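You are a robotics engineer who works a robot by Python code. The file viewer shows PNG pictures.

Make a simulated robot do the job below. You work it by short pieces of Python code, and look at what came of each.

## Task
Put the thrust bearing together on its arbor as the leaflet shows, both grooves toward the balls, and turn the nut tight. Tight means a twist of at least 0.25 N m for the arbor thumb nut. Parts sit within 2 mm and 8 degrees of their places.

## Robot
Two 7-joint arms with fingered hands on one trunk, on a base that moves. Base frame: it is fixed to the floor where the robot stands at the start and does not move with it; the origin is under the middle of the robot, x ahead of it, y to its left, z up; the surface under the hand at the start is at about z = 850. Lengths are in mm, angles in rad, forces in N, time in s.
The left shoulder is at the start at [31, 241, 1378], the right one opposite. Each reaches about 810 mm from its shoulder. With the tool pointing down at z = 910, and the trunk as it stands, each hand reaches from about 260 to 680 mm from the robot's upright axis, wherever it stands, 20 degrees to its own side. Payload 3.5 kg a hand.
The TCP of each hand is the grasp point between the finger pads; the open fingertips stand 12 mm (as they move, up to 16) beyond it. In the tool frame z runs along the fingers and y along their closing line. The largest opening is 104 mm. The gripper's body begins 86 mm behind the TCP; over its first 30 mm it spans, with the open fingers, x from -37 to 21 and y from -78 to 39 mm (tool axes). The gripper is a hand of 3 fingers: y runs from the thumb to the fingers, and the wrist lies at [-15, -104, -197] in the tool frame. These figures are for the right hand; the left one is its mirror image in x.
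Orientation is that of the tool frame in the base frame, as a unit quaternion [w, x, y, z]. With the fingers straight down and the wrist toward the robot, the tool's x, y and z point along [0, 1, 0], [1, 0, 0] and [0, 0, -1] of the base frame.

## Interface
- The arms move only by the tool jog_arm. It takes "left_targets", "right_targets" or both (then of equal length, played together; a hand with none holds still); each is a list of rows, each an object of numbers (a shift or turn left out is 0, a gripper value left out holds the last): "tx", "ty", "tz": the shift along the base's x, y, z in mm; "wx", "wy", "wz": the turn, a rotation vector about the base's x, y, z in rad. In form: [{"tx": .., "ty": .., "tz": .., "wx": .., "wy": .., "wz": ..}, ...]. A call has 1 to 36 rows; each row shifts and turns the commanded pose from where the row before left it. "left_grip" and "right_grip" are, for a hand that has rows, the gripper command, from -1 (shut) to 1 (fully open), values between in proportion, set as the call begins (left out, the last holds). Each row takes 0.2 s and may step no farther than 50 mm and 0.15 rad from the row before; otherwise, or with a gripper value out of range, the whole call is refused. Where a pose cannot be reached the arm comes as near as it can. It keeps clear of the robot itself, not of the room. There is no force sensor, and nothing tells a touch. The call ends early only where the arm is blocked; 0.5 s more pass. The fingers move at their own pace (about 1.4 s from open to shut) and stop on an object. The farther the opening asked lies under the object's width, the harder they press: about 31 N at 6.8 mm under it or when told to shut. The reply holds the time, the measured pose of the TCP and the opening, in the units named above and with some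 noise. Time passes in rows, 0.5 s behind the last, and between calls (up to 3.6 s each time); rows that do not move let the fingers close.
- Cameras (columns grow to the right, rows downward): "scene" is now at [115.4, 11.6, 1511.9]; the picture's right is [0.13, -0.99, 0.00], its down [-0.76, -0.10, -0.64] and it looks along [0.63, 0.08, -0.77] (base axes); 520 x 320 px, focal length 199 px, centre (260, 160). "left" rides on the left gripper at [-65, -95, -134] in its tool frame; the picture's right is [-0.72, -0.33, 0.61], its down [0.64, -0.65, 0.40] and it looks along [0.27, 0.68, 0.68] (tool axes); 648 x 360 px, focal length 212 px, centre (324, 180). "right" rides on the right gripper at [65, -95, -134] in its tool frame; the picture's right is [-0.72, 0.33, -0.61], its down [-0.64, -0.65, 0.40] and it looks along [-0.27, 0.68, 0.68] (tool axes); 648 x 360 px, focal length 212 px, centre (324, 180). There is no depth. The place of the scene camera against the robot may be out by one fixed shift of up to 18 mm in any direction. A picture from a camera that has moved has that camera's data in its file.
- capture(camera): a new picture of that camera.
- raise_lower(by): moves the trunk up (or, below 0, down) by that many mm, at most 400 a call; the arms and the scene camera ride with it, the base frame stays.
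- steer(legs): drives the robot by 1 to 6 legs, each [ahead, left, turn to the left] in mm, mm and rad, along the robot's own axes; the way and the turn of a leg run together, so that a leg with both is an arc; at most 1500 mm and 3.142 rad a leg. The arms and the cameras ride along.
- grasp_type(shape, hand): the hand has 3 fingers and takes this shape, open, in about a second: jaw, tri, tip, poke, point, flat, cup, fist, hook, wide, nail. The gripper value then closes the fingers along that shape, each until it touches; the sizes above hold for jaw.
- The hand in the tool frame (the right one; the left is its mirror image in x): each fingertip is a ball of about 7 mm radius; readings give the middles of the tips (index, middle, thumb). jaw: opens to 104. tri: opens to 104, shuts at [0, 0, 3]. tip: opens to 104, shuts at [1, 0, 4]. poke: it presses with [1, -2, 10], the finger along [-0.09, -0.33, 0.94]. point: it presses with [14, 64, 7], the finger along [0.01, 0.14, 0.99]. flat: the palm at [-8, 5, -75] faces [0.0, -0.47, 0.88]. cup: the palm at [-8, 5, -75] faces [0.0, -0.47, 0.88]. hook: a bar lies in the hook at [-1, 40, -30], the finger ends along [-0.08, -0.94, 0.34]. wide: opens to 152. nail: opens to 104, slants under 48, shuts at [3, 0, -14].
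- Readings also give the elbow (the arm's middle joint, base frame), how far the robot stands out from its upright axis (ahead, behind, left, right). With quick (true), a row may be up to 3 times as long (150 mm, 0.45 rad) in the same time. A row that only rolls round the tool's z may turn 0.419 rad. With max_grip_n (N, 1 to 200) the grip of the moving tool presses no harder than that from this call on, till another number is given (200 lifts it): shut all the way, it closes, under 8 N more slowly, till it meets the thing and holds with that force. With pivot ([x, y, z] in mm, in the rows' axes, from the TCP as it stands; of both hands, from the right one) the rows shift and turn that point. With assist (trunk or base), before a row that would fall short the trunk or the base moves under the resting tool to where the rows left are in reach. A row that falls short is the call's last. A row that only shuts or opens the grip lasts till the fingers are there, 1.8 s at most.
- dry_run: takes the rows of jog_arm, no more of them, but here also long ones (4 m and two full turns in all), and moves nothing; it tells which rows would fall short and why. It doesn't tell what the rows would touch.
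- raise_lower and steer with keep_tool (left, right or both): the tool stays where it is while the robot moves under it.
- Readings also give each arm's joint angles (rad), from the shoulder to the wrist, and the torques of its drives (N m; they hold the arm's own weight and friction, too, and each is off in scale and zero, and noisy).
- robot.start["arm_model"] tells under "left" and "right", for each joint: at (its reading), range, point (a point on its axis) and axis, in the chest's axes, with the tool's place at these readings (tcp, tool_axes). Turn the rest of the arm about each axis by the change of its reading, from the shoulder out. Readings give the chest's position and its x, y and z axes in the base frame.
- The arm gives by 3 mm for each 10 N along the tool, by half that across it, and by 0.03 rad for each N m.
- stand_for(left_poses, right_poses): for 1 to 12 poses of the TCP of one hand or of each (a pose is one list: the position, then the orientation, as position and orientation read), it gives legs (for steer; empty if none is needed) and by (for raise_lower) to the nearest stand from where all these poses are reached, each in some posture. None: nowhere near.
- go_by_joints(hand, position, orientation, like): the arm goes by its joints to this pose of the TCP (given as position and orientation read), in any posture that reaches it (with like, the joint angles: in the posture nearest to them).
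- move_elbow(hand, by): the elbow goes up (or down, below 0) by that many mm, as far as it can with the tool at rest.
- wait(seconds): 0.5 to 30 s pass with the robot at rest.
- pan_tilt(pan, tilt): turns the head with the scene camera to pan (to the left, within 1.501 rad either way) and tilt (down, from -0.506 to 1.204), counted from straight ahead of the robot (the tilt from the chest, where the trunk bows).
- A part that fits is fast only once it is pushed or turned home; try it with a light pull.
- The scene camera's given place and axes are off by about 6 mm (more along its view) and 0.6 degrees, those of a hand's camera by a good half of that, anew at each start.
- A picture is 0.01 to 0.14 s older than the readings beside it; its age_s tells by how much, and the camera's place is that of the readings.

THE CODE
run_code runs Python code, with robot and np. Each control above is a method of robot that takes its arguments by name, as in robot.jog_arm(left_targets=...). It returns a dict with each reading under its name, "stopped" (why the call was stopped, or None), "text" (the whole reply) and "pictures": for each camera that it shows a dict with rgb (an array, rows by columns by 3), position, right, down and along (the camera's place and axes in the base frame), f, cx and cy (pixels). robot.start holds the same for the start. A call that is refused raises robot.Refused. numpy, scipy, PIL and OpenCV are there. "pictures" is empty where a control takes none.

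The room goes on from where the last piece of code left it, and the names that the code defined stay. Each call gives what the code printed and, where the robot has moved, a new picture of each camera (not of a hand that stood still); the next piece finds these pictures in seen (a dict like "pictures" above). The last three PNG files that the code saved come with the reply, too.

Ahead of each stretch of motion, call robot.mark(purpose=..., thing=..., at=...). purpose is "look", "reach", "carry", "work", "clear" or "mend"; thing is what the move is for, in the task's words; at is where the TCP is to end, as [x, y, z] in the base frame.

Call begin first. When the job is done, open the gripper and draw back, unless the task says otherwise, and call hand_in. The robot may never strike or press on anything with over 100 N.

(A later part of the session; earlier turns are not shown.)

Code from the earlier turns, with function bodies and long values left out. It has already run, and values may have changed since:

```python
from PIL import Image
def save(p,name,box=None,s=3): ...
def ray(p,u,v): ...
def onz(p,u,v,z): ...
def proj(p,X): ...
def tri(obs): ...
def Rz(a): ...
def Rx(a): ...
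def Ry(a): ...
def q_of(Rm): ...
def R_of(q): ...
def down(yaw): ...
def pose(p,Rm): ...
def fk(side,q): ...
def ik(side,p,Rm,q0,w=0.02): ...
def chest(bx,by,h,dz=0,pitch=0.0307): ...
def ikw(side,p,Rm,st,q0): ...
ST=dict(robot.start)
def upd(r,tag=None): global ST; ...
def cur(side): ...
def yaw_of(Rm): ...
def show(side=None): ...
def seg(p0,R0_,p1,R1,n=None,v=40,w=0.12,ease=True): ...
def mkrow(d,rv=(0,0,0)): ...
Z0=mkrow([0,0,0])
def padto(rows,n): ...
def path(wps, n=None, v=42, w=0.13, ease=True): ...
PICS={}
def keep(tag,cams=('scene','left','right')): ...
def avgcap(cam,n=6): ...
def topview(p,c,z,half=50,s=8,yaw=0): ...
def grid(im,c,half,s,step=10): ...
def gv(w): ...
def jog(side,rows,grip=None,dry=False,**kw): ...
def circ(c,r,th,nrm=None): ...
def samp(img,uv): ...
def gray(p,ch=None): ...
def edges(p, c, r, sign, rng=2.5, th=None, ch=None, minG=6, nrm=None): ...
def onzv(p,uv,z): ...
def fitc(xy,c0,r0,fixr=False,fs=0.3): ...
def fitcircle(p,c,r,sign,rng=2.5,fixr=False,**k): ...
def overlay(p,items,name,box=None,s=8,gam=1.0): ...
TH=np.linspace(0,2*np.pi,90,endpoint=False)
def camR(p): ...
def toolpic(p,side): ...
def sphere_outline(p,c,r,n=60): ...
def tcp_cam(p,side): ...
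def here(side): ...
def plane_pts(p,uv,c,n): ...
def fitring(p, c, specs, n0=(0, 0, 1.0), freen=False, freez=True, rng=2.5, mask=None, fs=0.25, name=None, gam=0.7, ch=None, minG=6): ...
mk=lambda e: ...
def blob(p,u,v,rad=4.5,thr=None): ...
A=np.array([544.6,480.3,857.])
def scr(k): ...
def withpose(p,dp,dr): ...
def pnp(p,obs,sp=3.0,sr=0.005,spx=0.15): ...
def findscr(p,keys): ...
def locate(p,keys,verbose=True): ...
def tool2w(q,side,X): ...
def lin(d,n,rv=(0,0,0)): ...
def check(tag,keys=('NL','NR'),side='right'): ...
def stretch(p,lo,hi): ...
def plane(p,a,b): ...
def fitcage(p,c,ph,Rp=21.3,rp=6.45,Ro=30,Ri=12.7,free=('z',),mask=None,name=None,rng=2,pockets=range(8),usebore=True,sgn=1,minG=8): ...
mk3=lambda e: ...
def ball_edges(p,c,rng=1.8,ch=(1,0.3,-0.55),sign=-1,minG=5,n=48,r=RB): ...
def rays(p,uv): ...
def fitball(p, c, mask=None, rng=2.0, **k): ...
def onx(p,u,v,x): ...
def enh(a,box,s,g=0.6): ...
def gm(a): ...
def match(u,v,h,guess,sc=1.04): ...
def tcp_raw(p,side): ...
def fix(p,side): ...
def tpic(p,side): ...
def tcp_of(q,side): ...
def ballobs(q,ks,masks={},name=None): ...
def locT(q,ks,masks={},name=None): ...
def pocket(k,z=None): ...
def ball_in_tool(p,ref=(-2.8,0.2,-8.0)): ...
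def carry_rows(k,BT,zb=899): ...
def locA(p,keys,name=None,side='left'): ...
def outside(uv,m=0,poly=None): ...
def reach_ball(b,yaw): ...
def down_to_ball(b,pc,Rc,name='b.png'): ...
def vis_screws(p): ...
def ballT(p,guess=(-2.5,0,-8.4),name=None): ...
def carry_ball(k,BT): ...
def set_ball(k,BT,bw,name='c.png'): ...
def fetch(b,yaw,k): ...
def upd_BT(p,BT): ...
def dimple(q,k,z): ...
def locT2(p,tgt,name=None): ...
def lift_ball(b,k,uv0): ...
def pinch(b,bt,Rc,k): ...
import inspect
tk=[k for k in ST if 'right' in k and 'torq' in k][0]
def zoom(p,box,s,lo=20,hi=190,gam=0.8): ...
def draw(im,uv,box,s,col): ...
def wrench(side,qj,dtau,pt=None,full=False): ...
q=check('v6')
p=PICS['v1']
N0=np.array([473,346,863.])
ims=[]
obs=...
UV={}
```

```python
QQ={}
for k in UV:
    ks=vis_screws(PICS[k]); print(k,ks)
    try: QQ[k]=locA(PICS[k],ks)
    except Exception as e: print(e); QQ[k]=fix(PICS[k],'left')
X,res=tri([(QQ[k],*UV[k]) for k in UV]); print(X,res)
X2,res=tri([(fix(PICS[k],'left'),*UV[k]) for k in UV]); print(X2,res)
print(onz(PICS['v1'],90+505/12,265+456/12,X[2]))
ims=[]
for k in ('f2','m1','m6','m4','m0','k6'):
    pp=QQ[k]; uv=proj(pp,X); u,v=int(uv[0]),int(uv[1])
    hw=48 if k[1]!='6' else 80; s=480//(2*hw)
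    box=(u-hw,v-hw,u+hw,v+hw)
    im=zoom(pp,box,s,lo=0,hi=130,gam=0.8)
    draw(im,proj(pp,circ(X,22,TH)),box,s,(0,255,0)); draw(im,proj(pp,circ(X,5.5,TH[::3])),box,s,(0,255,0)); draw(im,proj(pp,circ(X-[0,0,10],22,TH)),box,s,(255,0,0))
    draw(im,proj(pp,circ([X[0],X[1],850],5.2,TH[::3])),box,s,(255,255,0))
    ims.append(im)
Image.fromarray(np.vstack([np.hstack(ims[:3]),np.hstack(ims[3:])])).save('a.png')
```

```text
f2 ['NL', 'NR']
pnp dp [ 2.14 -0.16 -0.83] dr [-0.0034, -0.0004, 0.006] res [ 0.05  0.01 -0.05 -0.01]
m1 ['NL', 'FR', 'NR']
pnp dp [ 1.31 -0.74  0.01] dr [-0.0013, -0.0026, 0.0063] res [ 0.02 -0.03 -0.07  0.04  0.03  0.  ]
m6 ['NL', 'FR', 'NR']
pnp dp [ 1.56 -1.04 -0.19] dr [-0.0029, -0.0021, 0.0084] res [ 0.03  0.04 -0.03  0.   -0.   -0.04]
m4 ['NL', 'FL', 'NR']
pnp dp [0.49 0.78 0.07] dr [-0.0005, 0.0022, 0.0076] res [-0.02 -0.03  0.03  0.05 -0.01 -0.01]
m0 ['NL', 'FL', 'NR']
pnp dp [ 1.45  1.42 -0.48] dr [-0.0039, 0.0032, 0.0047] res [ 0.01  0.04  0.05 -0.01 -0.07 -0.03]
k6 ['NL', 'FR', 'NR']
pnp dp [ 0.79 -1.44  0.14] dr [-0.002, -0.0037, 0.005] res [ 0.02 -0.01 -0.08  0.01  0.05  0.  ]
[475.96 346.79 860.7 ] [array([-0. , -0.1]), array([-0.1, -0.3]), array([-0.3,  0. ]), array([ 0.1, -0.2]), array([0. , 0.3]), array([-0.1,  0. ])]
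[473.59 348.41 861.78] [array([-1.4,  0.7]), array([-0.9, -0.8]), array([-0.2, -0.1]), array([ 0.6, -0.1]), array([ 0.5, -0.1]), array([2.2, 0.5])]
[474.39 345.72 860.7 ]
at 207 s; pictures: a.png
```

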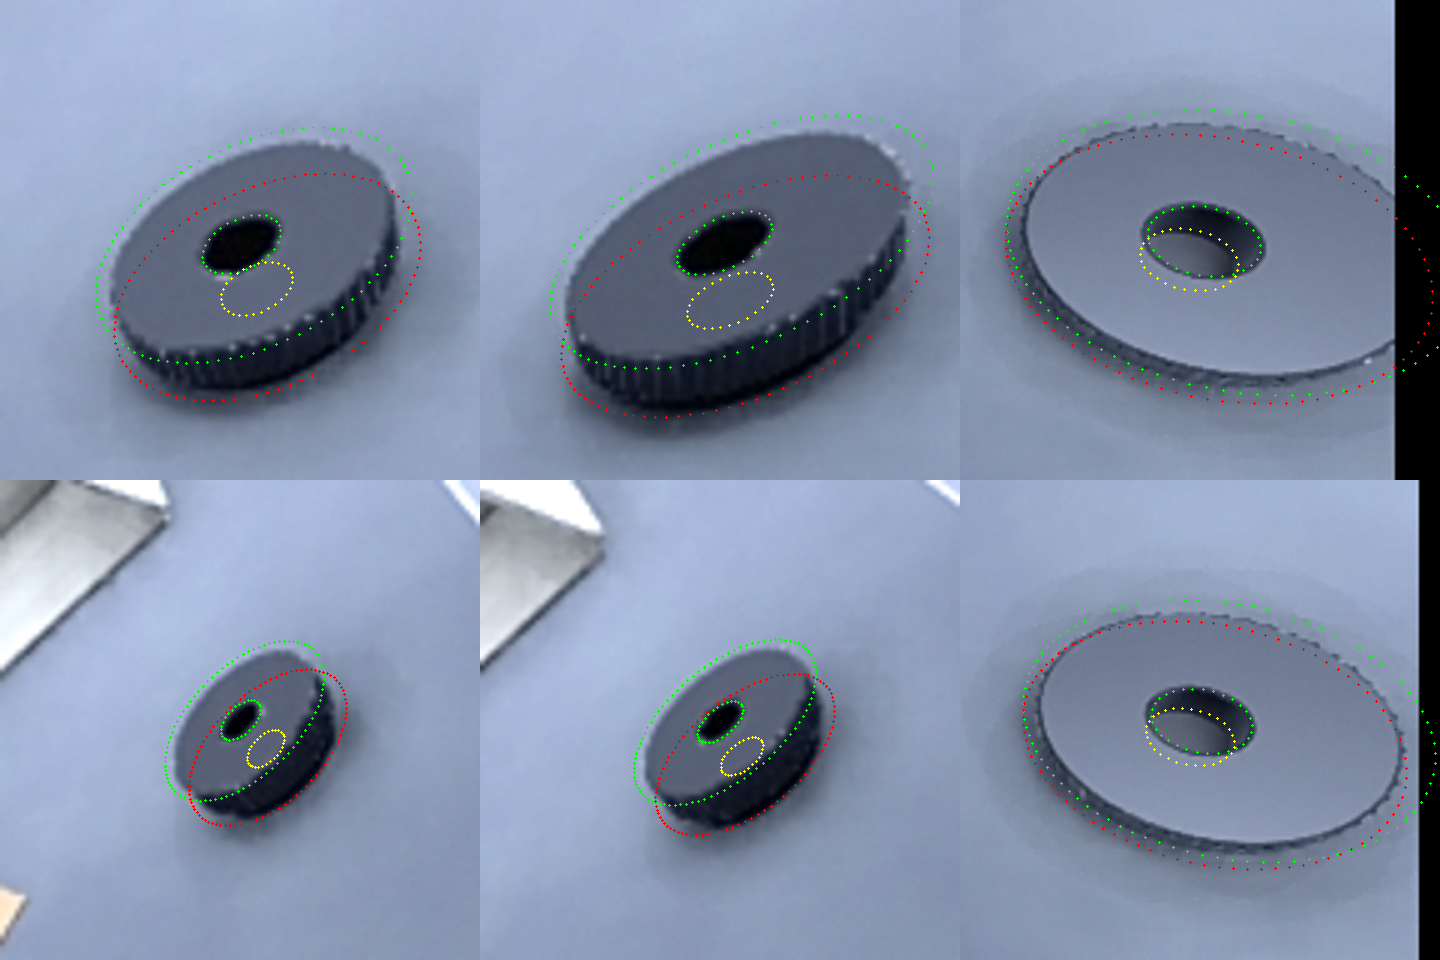

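```python
NUT=np.array([476.0,346.8,860.7])
p0,Rc=tcp_cam(q,'right'); p0=np.array([542.0,481.2,889.3])
print(p0,Rc, cur('right'))
Rg=down(0.85)
robot.mark(purpose="clear",thing="upper race",at=[542,481,925])
r=jog('right',[mkrow([0,0,0.3]),Z0,Z0,mkrow([0,0,6]),mkrow([0,0,14]),mkrow([0,0,14])],grip=gv(66))
show('right')
q=check('v7')
p1,R1=tcp_cam(q,'right'); print(p1)
f=fitring(q,[A[0],A[1],886.3],[(30.5,-1,0,None),(12.5,1,0,None)],freen=True,mask=mk3,name='a.png'); print(f)
```

```text
[542.  481.2 889.3] [[-0.75  0.66  0.04]
 [ 0.66  0.75  0.03]
 [-0.01  0.05 -1.  ]] (array([542.5, 481.6, 890.6]), array([[-0.75,  0.66,  0.04],
       [ 0.66,  0.75,  0.04],
       [-0.  ,  0.05, -1.  ]]))
right [542.3 481.  922.3] yaw 0.849 z [0.037, 0.035, -0.999] w 65.1 q [0.496, 0.545, -1.222, 1.93, 0.393, -0.913, 0.349] el [341.2, 142.4, 1135.9]
t 209.9 base [209.4, 525.5, -0.085] chest [222.2, 527.3, 1376.1]
pnp dp [ 1.03  0.3  -1.34] dr [-0.0004, -0.0002, 0.0007] res [-0.01  0.01  0.01 -0.01]
[541.66 480.87 921.86]
(array([543.8 , 479.84, 887.46]), array([0.02, 0.02, 1.  ]), np.float64(0.2301642459141906), [63, 90])
at 210 s; pictures: scene, right, a.png
```

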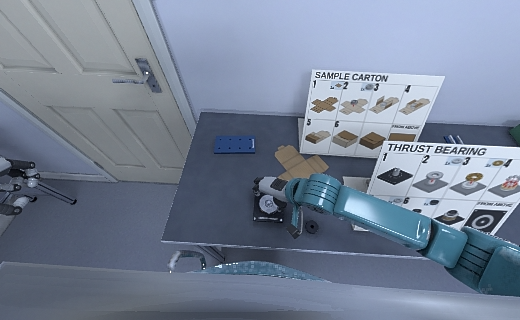

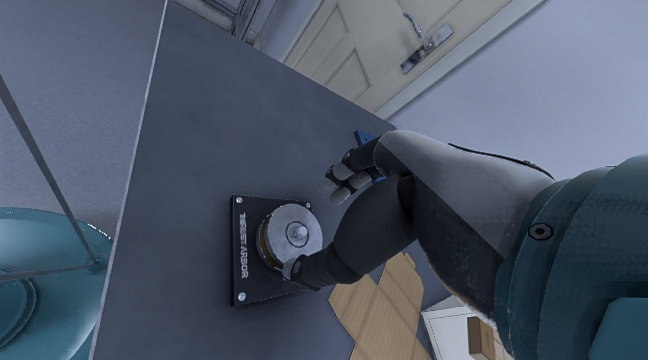

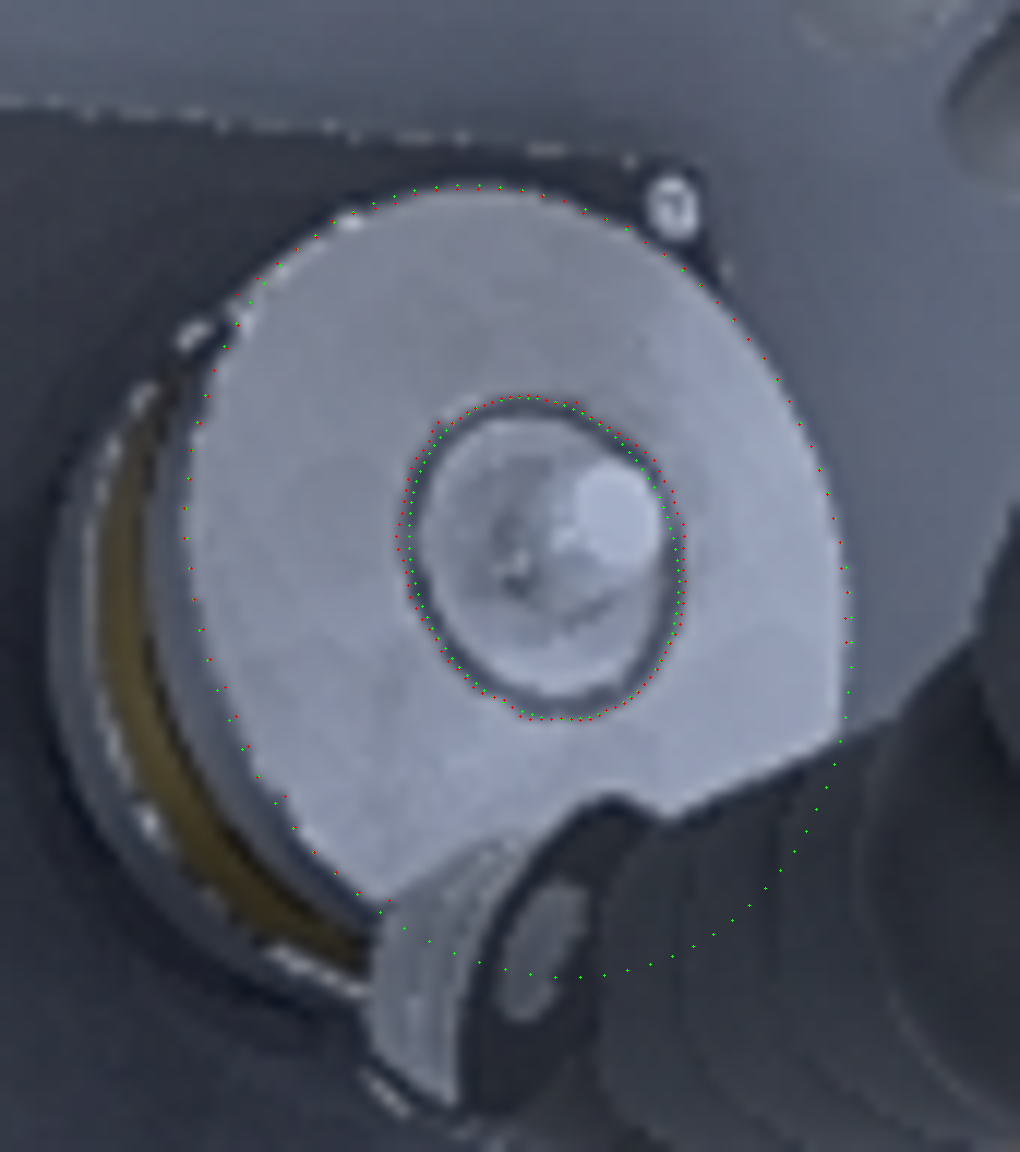

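```python
robot.mark(purpose="reach",thing="thumb nut",at=[474,346.5,864])
pc=np.array([541.9,480.9,922.0]); _,Rc=cur('right')
rows=path([(pc,Rc),([510,415,922],Rg),([474.0,346.5,892],Rg)],n=6)
r=jog('right',rows); show('right')
PICS['w1']=avgcap('right',4); p=PICS['w1']
print(tcp_cam(p,'right'))
uv=proj(p,NUT); print(uv)
overlay(p,[(proj(p,circ(NUT,20,TH)),(0,255,0)),(proj(p,circ(NUT,5.5,TH[::3])),(0,255,0))],'a.png',s=10,gam=0.6)
```

```text
right [472.1 345.5 893. ] yaw 0.849 z [-0.006, -0.004, -1.0] w 65.1 q [0.332, 0.977, -1.203, 2.073, 0.45, -0.644, 0.286] el [267.9, 48.2, 1195.8]
t 211.6 base [209.4, 525.5, -0.085] chest [222.2, 527.4, 1376.1]
(array([473.38, 347.18, 894.02]), array([[-0.75,  0.66, -0.  ],
       [ 0.66,  0.75, -0.01],
       [-0.  , -0.01, -1.  ]]))
[299.68 231.69]
at 212 s; pictures: scene, right, a.png
```

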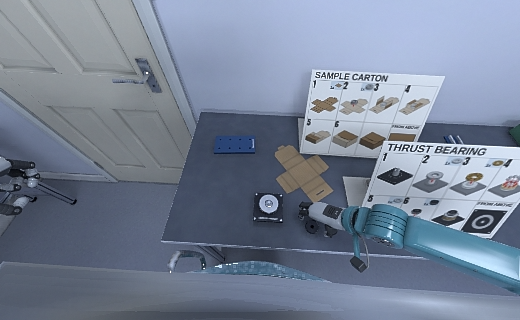

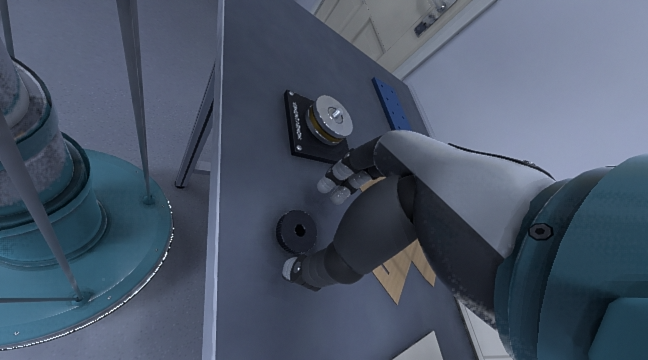

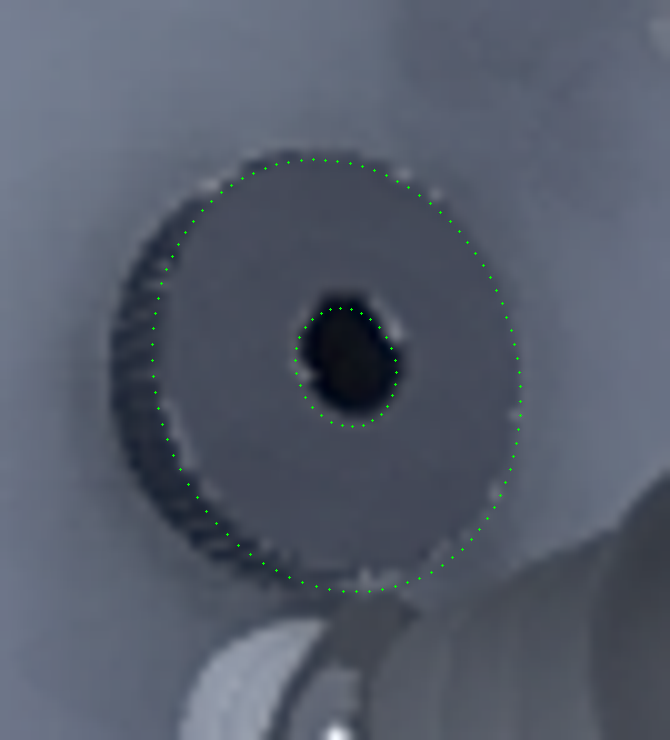

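```python
q=locate(PICS['w1'],('NL','NR'))
pc,Rc=tcp_cam(q,'right'); print(pc,Rc[:,2])
c,r_,m,e=fitcircle(q,NUT+[0.5,1,0],5.5,1); print(c,r_,m)
c2,r2,m,e2=fitcircle(PICS['w1'],NUT+[0.5,1,0],5.5,1); print(c2,r2,m, c2-tcp_cam(PICS['w1'],'right')[0])
print(c-pc)
overlay(q,[(proj(q,circ(c,20,TH)),(0,255,0)),(proj(q,circ(c,r_,TH[::3])),(0,255,0)),(e,(255,0,0))],'a.png',s=10,gam=0.6)
overlay(q,[(proj(q,circ([A[0],A[1],886.3],30.3,TH)),(0,255,0)),(proj(q,circ([A[0],A[1],896.3],4.2,TH[::3])),(255,0,0))],'b.png',s=12,gam=0.7)
# dry run: to the arbor with a high yaw, then the whole turn back
for yw in (2.4,2.7,3.0):
    rows=path([(pc,Rc),([480,360,925],down(0.95)),([544,480,925],down(yw)),([544,480,905],down(yw))])
    print(yw,len(rows)); t=jog('right',rows,dry=True)
print(t)
```

```text
pnp dp [ 3.76  2.09 -3.03] dr [-0.0105, 0.0002, 0.0078] res [-0.17  0.09  0.15 -0.08]
[476.9  348.72 890.68] [-0.   -0.02 -1.  ]
[478.04 348.35 860.7 ] 5.4926662461176115 0.10331426970733215
[476.8  347.67 860.7 ] 5.611139456312663 0.1190990472090716 [  3.41   0.49 -33.32]
[  1.14  -0.37 -29.98]
2.4 16
every row is in reach
2.7 19
every row is in reach
3.0 22
every row is in reach
every row is in reach
right fingertips at the last pose, as now bent (base frame): [[500.0, 478.0, 903.0], [503.0, 495.0, 903.0], [581.0, 472.0, 903.0]]
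at 212 s; pictures: scene, a.png, b.png
```

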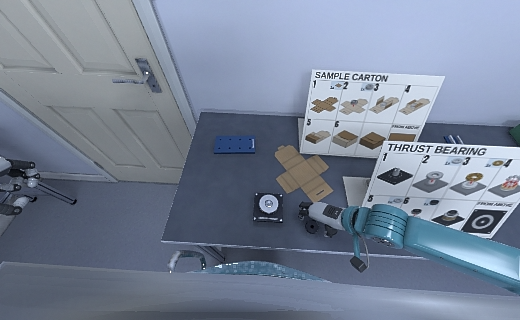

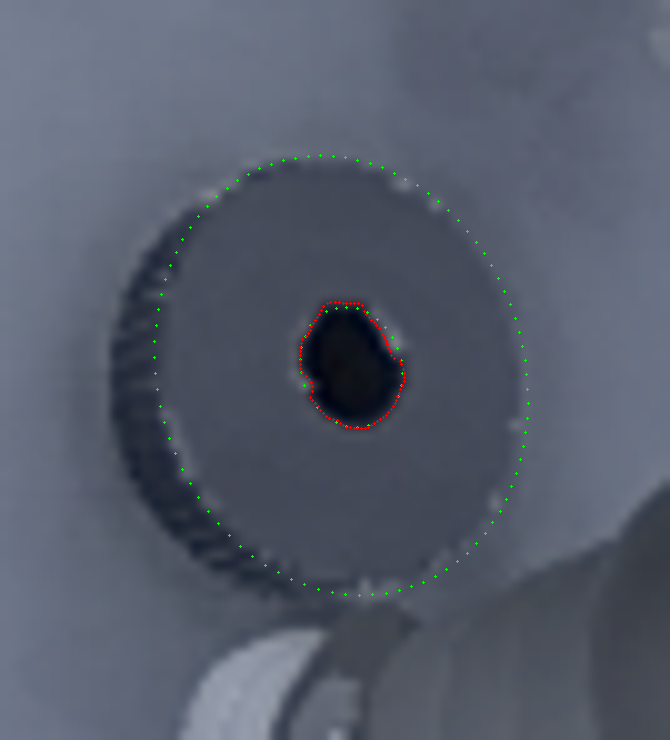

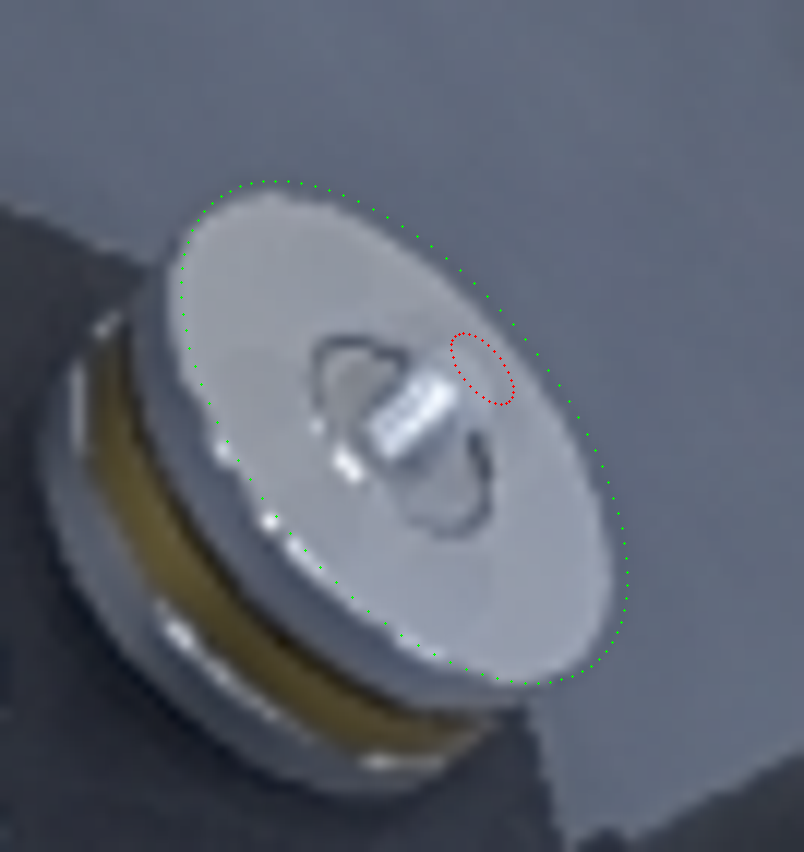

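```python
t0=np.array(ST[tk])
r=jog('right',[mkrow([0.3,0,-12],[-0.003,0.003,0]),mkrow([0.2,0,-11]),mkrow([0,0,-5])],grip=gv(56))
show('right'); print(wrench('right',ST['right_joint angles'],np.array(ST[tk])-t0)[0])
PICS['w2']=avgcap('right',3); p=PICS['w2']
pc,Rc=tcp_cam(p,'right'); print(pc)
c,r_,m,e=fitcircle(p,NUT+[0.5,1,0],5.5,1); print(c,r_,m,c-pc, Rc.T@(c-pc))
print(ST['right_fingertips'])
tips=[pc+Rc@np.array(t) for t in ST['right_fingertips']]
overlay(p,[(proj(p,circ(c,20,TH)),(0,255,0)),(proj(p,np.array(tips)),(255,0,0))],'a.png',box=(270,160,370,290),s=8,gam=0.6)
```

```text
right [475.  347.4 865.1] yaw 0.851 z [-0.005, -0.002, -1.0] w 54.5 q [0.312, 0.929, -1.218, 1.967, 0.433, -0.579, 0.262] el [268.4, 54.6, 1183.0]
t 212.7 base [209.4, 525.5, -0.085] chest [222.1, 527.3, 1376.1]
[-0.61 -0.76  1.57]
[474.8  346.9  865.36]
[476.94 347.55 860.7 ] 5.391626365800426 0.2248553171089167 [ 2.14  0.65 -4.66] [-1.17  1.94  4.65]
[[5.8, 35.0, 3.4], [-11.0, 35.2, 3.8], [0.0, -34.3, 3.8]]
at 213 s; pictures: scene, right, a.png
```

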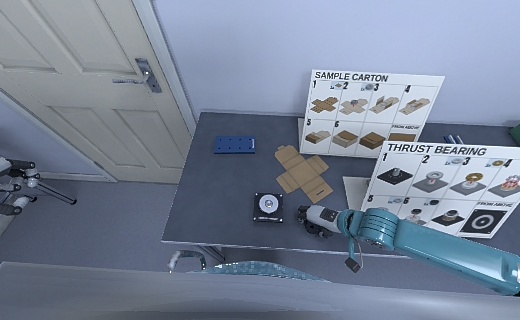

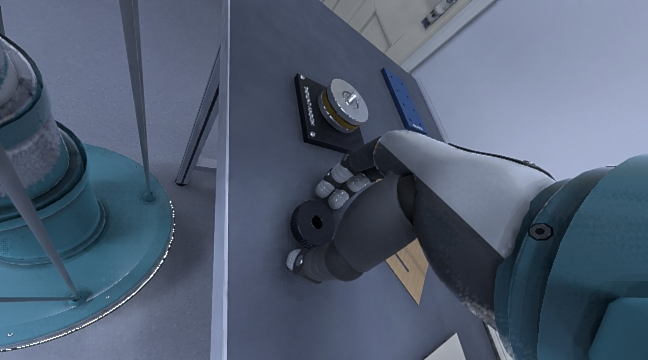

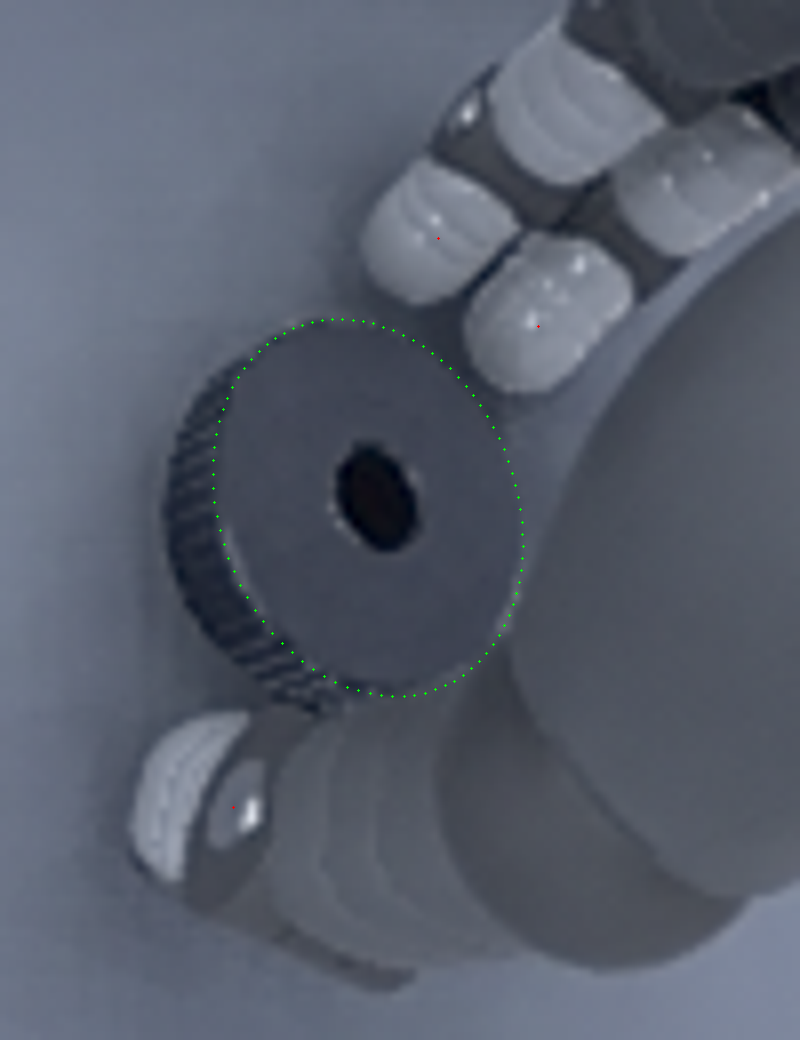

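```python
r=jog('right',[mkrow([0,0,-1.3]),Z0,Z0,Z0,Z0],grip=-1,max_grip_n=15)
show('right'); print(wrench('right',ST['right_joint angles'],np.array(ST[tk])-t0)[0], ST['right_fingertips'])
PICS['w3']=avgcap('right',3); p=PICS['w3']
pc,Rc=tcp_cam(p,'right'); print(pc)
c,r_,m,e=fitcircle(p,c,5.5,1); print(c,r_,m,c-pc, Rc.T@(c-pc))
overlay(p,[(proj(p,circ(c,20,TH)),(0,255,0))],'a.png',box=(270,160,370,290),s=8,gam=0.6)
```

```text
right [472.9 346.8 862.7] yaw 0.847 z [-0.001, -0.002, -1.0] w 34.2 q [0.311, 0.925, -1.218, 1.96, 0.431, -0.574, 0.262] el [266.4, 58.8, 1182.7]
t 214.2 base [209.4, 525.5, -0.085] chest [222.1, 527.2, 1376.1]
[ 0.18 -0.19 -0.23] [[6.8, 22.9, 3.9], [-11.6, 22.3, 4.3], [-0.5, -25.9, 3.2]]
[474.53 346.57 863.4 ]
[476.14 346.97 860.7 ] 5.398902516901485 0.22807877717269465 [ 1.61  0.4  -2.7 ] [-0.94  1.39  2.69]
at 214 s; pictures: scene, right, a.png
```

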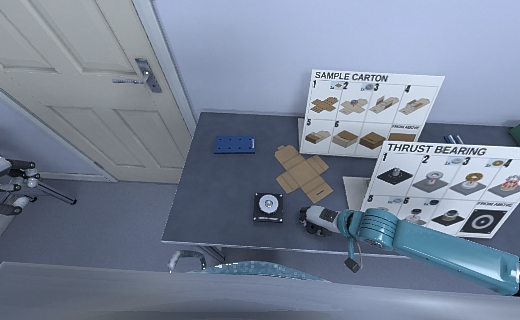

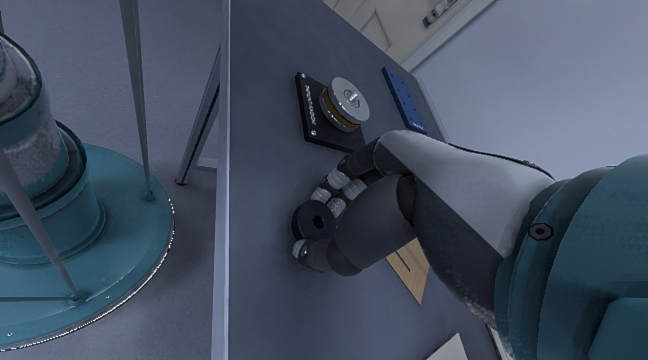

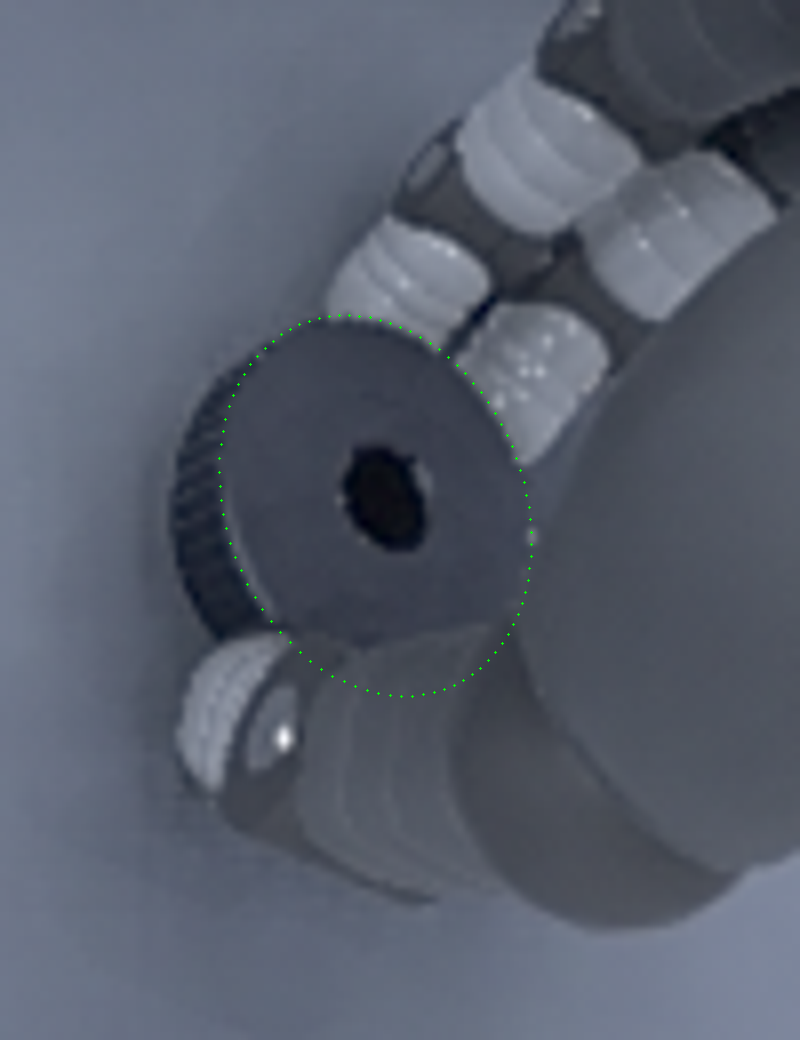

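```python
NT=np.array([-0.94,1.39,2.7])
robot.mark(purpose="carry",thing="thumb nut to the arbor's stud",at=[545,479,910])
pc=np.array([474.3,346.7,863.2]); Rc=down(0.849); YH=2.6
tgt=np.array([A[0],A[1],0])-down(YH)@NT; tgt[2]=917
rows=path([(pc,Rc),(pc+[0,0,18],Rc),([490,375,918],down(1.25)),([535,460,924],down(2.25)),(tgt,down(YH))])
print(len(rows)); jog('right',rows,dry=True)
r=jog('right',rows); show('right'); print(ST["right joints allow a turn about the tool's z of"], ST[tk])
PICS['w4']=avgcap('right',4); p=PICS['w4']
pc,Rc=tcp_cam(p,'right'); print(pc)
c=pc+Rc@NT; print(c)
overlay(p,[(proj(p,circ(c,20,TH)),(0,255,0)),(proj(p,circ(c,5.4,TH[::3])),(0,255,0)),(proj(p,circ([A[0],A[1],886.3],30.3,TH)),(0,0,255)),(proj(p,circ([A[0],A[1],896.3],4.2,TH[::3])),(255,0,0)),(proj(p,np.array([scr(k) for k in('NL','FL','FR','NR')])),(255,0,0))],'a.png',box=(220,160,380,320),s=6,gam=0.6)
```

```text
18
every row is in reach
right [545.2 477.8 916.2] yaw 2.606 z [0.009, -0.008, -1.0] w 32.7 q [1.037, 0.185, -1.581, 1.168, 1.738, -1.358, -1.803] el [471.7, 238.3, 1212.1]
t 218.2 base [209.4, 525.5, -0.085] chest [222.2, 527.3, 1375.9]
[3.491, -1.745] [13.66, -1.33, 4.92, 2.48, 0.41, -0.28, 0.08]
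[545.21 479.05 917.53]
[544.53 480.54 914.81]
at 218 s; pictures: scene, right, a.png
```

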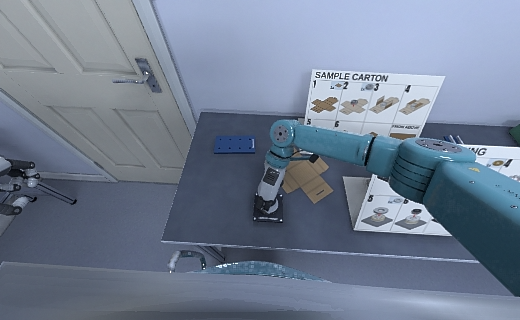

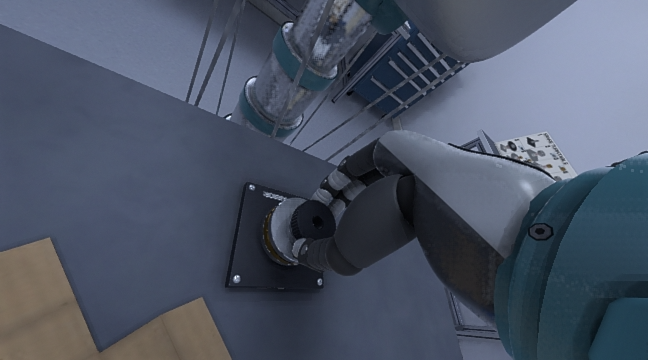

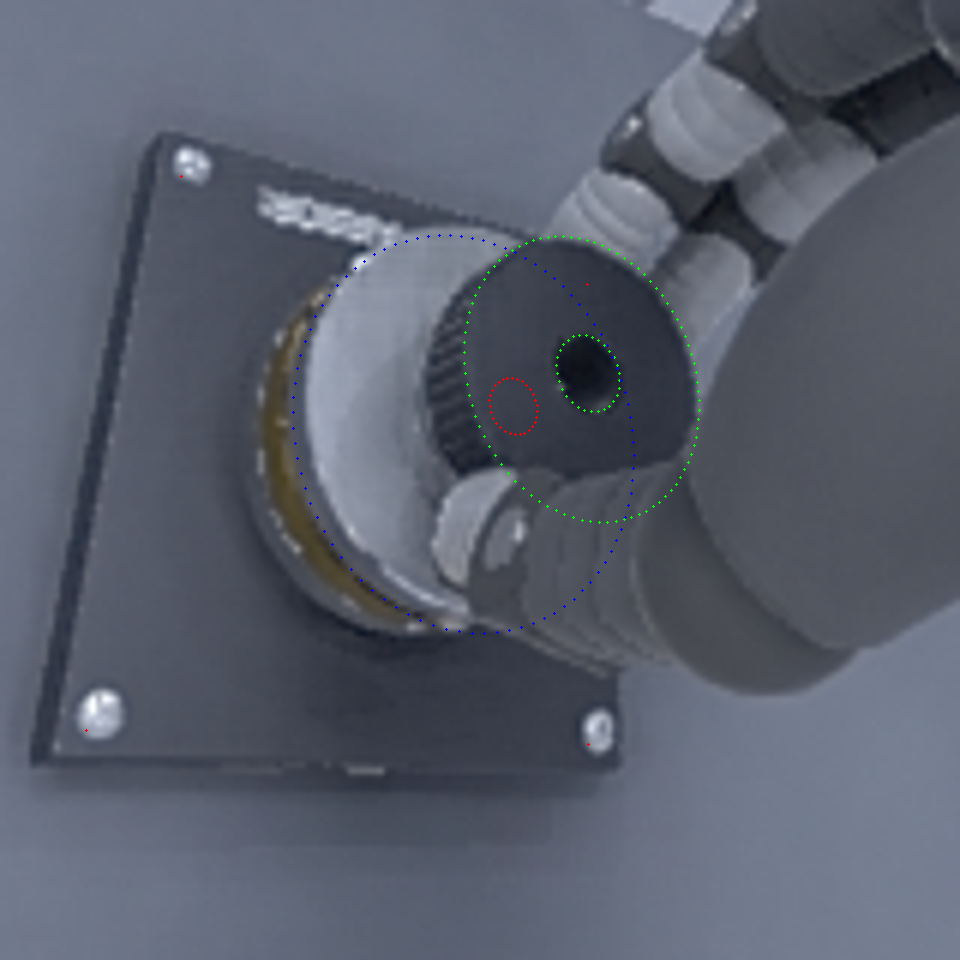

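```python
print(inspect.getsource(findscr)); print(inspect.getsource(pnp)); print([scr(k) for k in('NL','FL','FR','NR')])
print(ST['right_fingertips'])
q=locate(PICS['w4'],('NR','FR','FL'))
pc,Rc=tcp_cam(q,'right'); print(pc,Rc[:,2],yaw_of(Rc))
c=pc+Rc@NT; print(c)
c_,r_,m,e=fitcircle(q,c,5.4,1); print(c_,r_,m)
overlay(q,[(proj(q,circ(c,20,TH)),(0,255,0)),(proj(q,circ(c,5.4,TH[::3])),(0,255,0)),(proj(q,circ([A[0],A[1],886.3],30.3,TH)),(0,0,255)),(proj(q,circ([A[0],A[1],896.3],4.2,TH[::3])),(255,0,0)),(proj(q,np.array([scr(k) for k in('NL','FL','FR','NR')])),(255,0,0))],'a.png',box=(220,170,350,300),s=8,gam=0.6)
box=(285,190,345,255)
Image.fromarray(np.hstack([zoom(PICS['w3'],box,11,0,110),zoom(PICS['w4'],box,11,0,110)])).save('b.png')
```

```text
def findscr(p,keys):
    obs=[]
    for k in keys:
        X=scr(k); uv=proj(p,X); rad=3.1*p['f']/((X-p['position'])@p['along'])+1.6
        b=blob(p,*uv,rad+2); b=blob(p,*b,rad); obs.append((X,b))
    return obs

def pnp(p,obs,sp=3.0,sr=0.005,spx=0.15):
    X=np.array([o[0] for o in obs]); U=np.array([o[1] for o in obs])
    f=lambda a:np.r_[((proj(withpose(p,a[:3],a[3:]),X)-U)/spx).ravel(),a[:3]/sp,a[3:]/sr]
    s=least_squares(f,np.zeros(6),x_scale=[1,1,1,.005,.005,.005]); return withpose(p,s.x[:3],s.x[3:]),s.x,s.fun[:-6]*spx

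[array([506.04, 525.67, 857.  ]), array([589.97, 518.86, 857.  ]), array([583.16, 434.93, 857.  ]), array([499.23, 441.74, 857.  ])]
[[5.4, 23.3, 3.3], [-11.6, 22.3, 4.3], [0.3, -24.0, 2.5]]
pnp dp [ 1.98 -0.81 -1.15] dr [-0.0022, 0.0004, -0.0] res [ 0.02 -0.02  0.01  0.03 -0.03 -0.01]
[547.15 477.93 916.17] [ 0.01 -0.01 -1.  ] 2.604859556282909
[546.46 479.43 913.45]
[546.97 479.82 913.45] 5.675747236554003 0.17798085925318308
at 218 s; pictures: a.png, b.png
```

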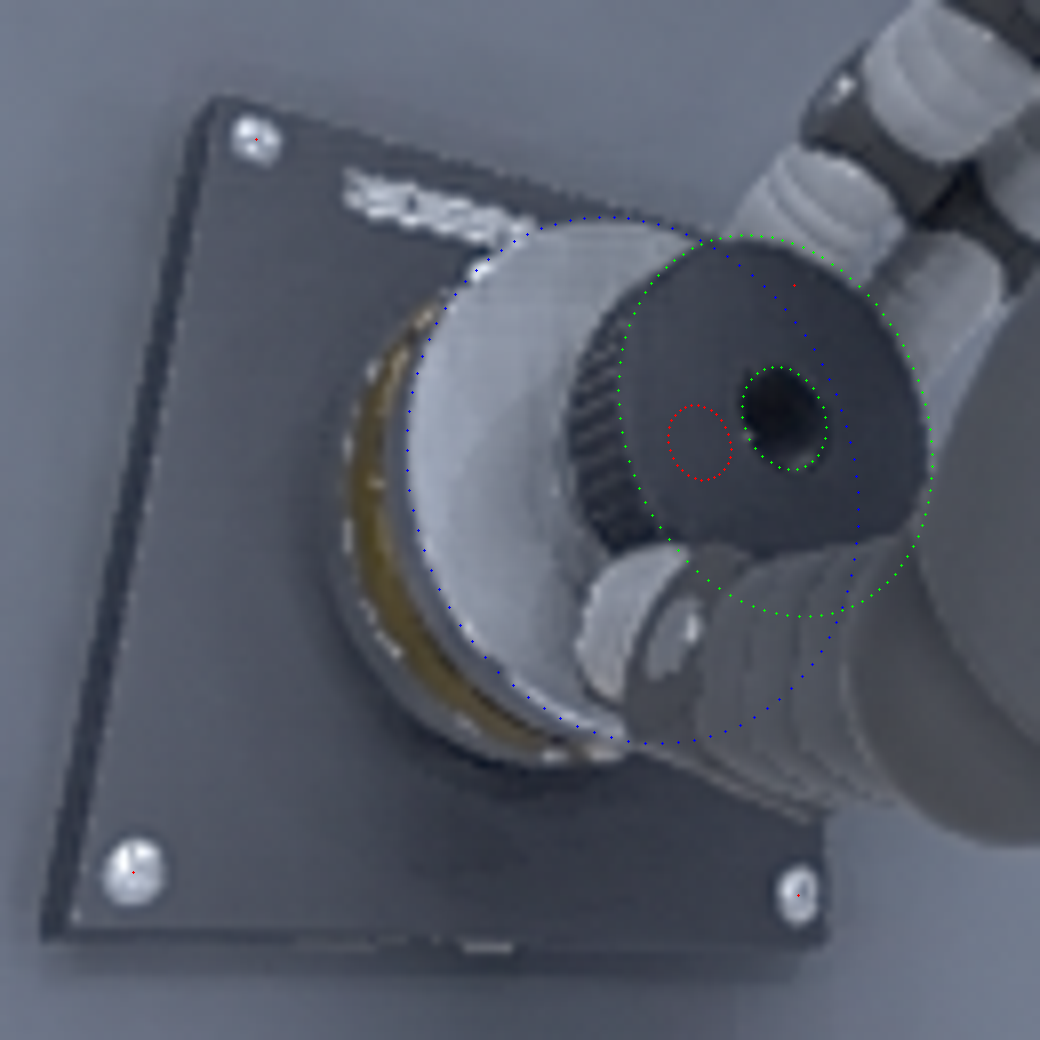

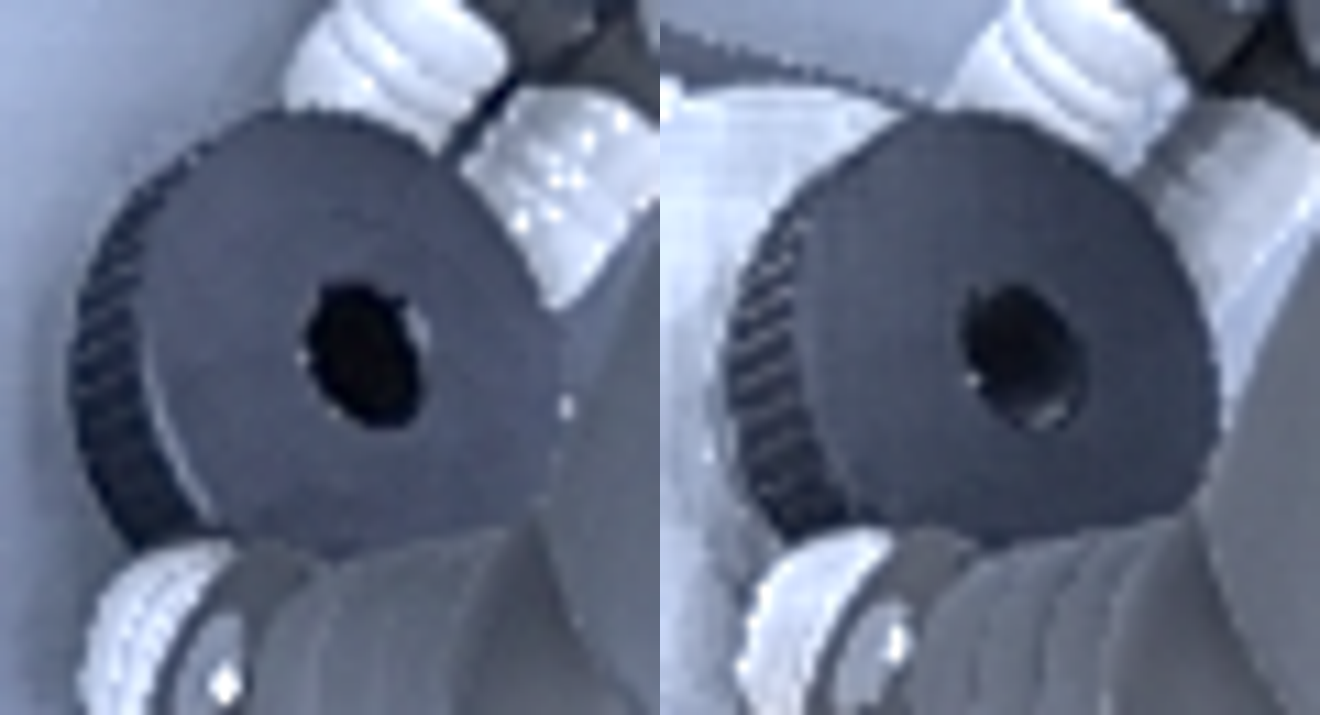

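```python
NT=np.array([-0.85,0.9,2.2])
def nutpos(tag,keys,name='a.png',NT_=None):
    PICS[tag]=avgcap('right',3); q=locate(PICS[tag],keys)
    pc,Rc=tcp_cam(q,'right'); c=pc+Rc@(NT if NT_ is None else NT_)
    c_,r_,m,e=fitcircle(q,c,5.4,1)
    print('tcp',pc,'zax',np.round(Rc[:,2],3).tolist(),'yaw %.3f'%yaw_of(Rc),'nut',c,'fit',c_,round(r_,2),'off',c_[:2]-A[:2])
    if name: overlay(q,[(proj(q,circ(c,20,TH)),(0,255,0)),(proj(q,circ(c,5.4,TH[::3])),(0,255,0)),(proj(q,circ([A[0],A[1],886.3],30.3,TH)),(0,0,255)),(proj(q,circ([A[0],A[1],896.3],4.2,TH[::3])),(255,0,0))],name,box=(255,175,355,275),s=9,gam=0.6)
    return q
tA=np.array(ST[tk])
r=jog('right',[mkrow([-1.3,0.6,-2],[0.003,0.003,0]),mkrow([-0.9,0.4,-3],[0.003,0.003,0])])
show('right'); tB=np.array(ST[tk]); print(tB, wrench('right',ST['right_joint angles'],tB-tA)[0])
q=nutpos('w5',('NR','FR','FL'))
```

```text
right [544.  479.2 911.1] yaw 2.604 z [0.0, 0.0, -1.0] w 32.7 q [1.023, 0.18, -1.58, 1.148, 1.742, -1.354, -1.82] el [473.9, 241.1, 1209.1]
t 218.9 base [209.4, 525.5, -0.085] chest [222.2, 527.2, 1375.9]
[13.23 -0.47  4.92  2.52  0.46 -0.14  0.04] [-0.03 -0.02  0.85]
pnp dp [ 1.56 -0.84 -1.82] dr [-0.0008, -0.0017, 0.0005] res [-0.01  0.01  0.01 -0.01  0.    0.  ]
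tcp [544.64 479.28 910.89] zax [0.004, 0.0, -1.0] yaw 2.604 nut [544.31 480.47 908.69] fit [544.87 480.87 908.69] 5.52 off [0.27 0.57]
at 219 s; pictures: scene, right, a.png
```

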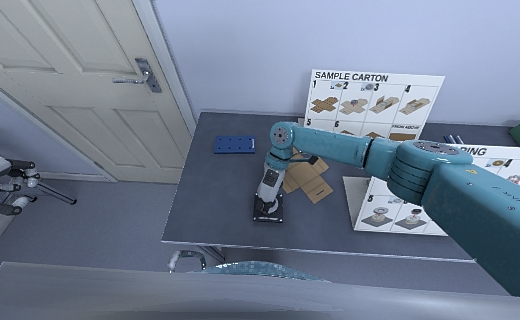

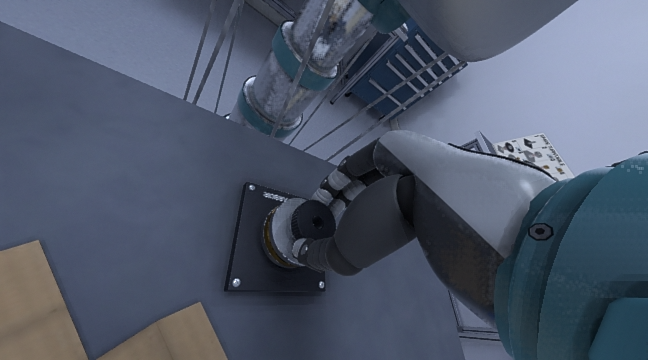

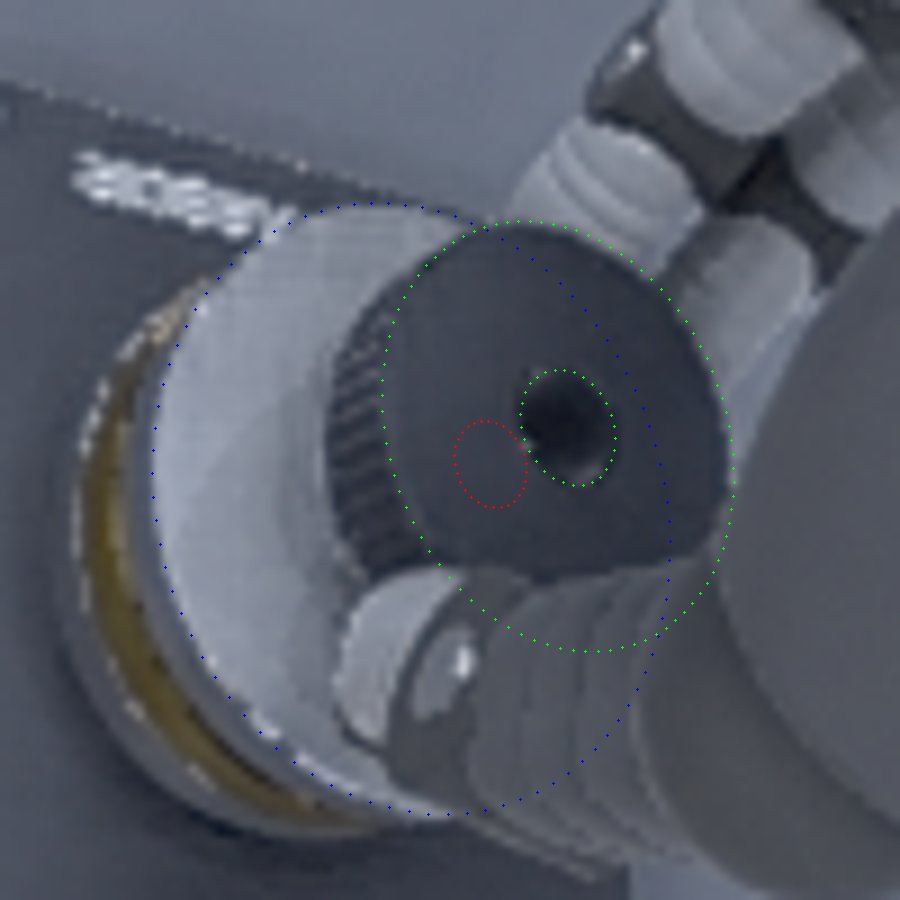

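```python
r=jog('right',[mkrow([0,-0.2,-2]),mkrow([0,0,-2])])
show('right'); tC=np.array(ST[tk]); print(tC, wrench('right',ST['right_joint angles'],tC-tB)[0], ST['right_fingertips'])
q=nutpos('w6',('NR','FR','FL'))
```

```text
right [543.2 479.7 908.9] yaw 2.604 z [0.001, 0.003, -1.0] w 32.5 q [1.019, 0.171, -1.578, 1.131, 1.74, -1.354, -1.831] el [470.9, 239.6, 1208.7]
t 219.7 base [209.4, 525.5, -0.085] chest [221.8, 527.3, 1375.9]
[12.39 -0.12  4.41  1.8   0.05  0.23  0.03] [-0.88 -0.52  3.87] [[5.4, 23.3, 3.3], [-11.6, 22.3, 4.3], [0.3, -24.0, 2.5]]
pnp dp [ 0.98  0.34 -0.59] dr [-0.0008, 0.0006, 0.0016] res [ 0.02 -0.01  0.    0.03 -0.02 -0.03]
tcp [545.01 479.97 907.66] zax [0.002, 0.001, -1.0] yaw 2.605 nut [544.68 481.16 905.46] fit [543.59 480.89 905.46] 4.98 off [-1.01  0.59]
at 220 s; pictures: scene, a.png
```

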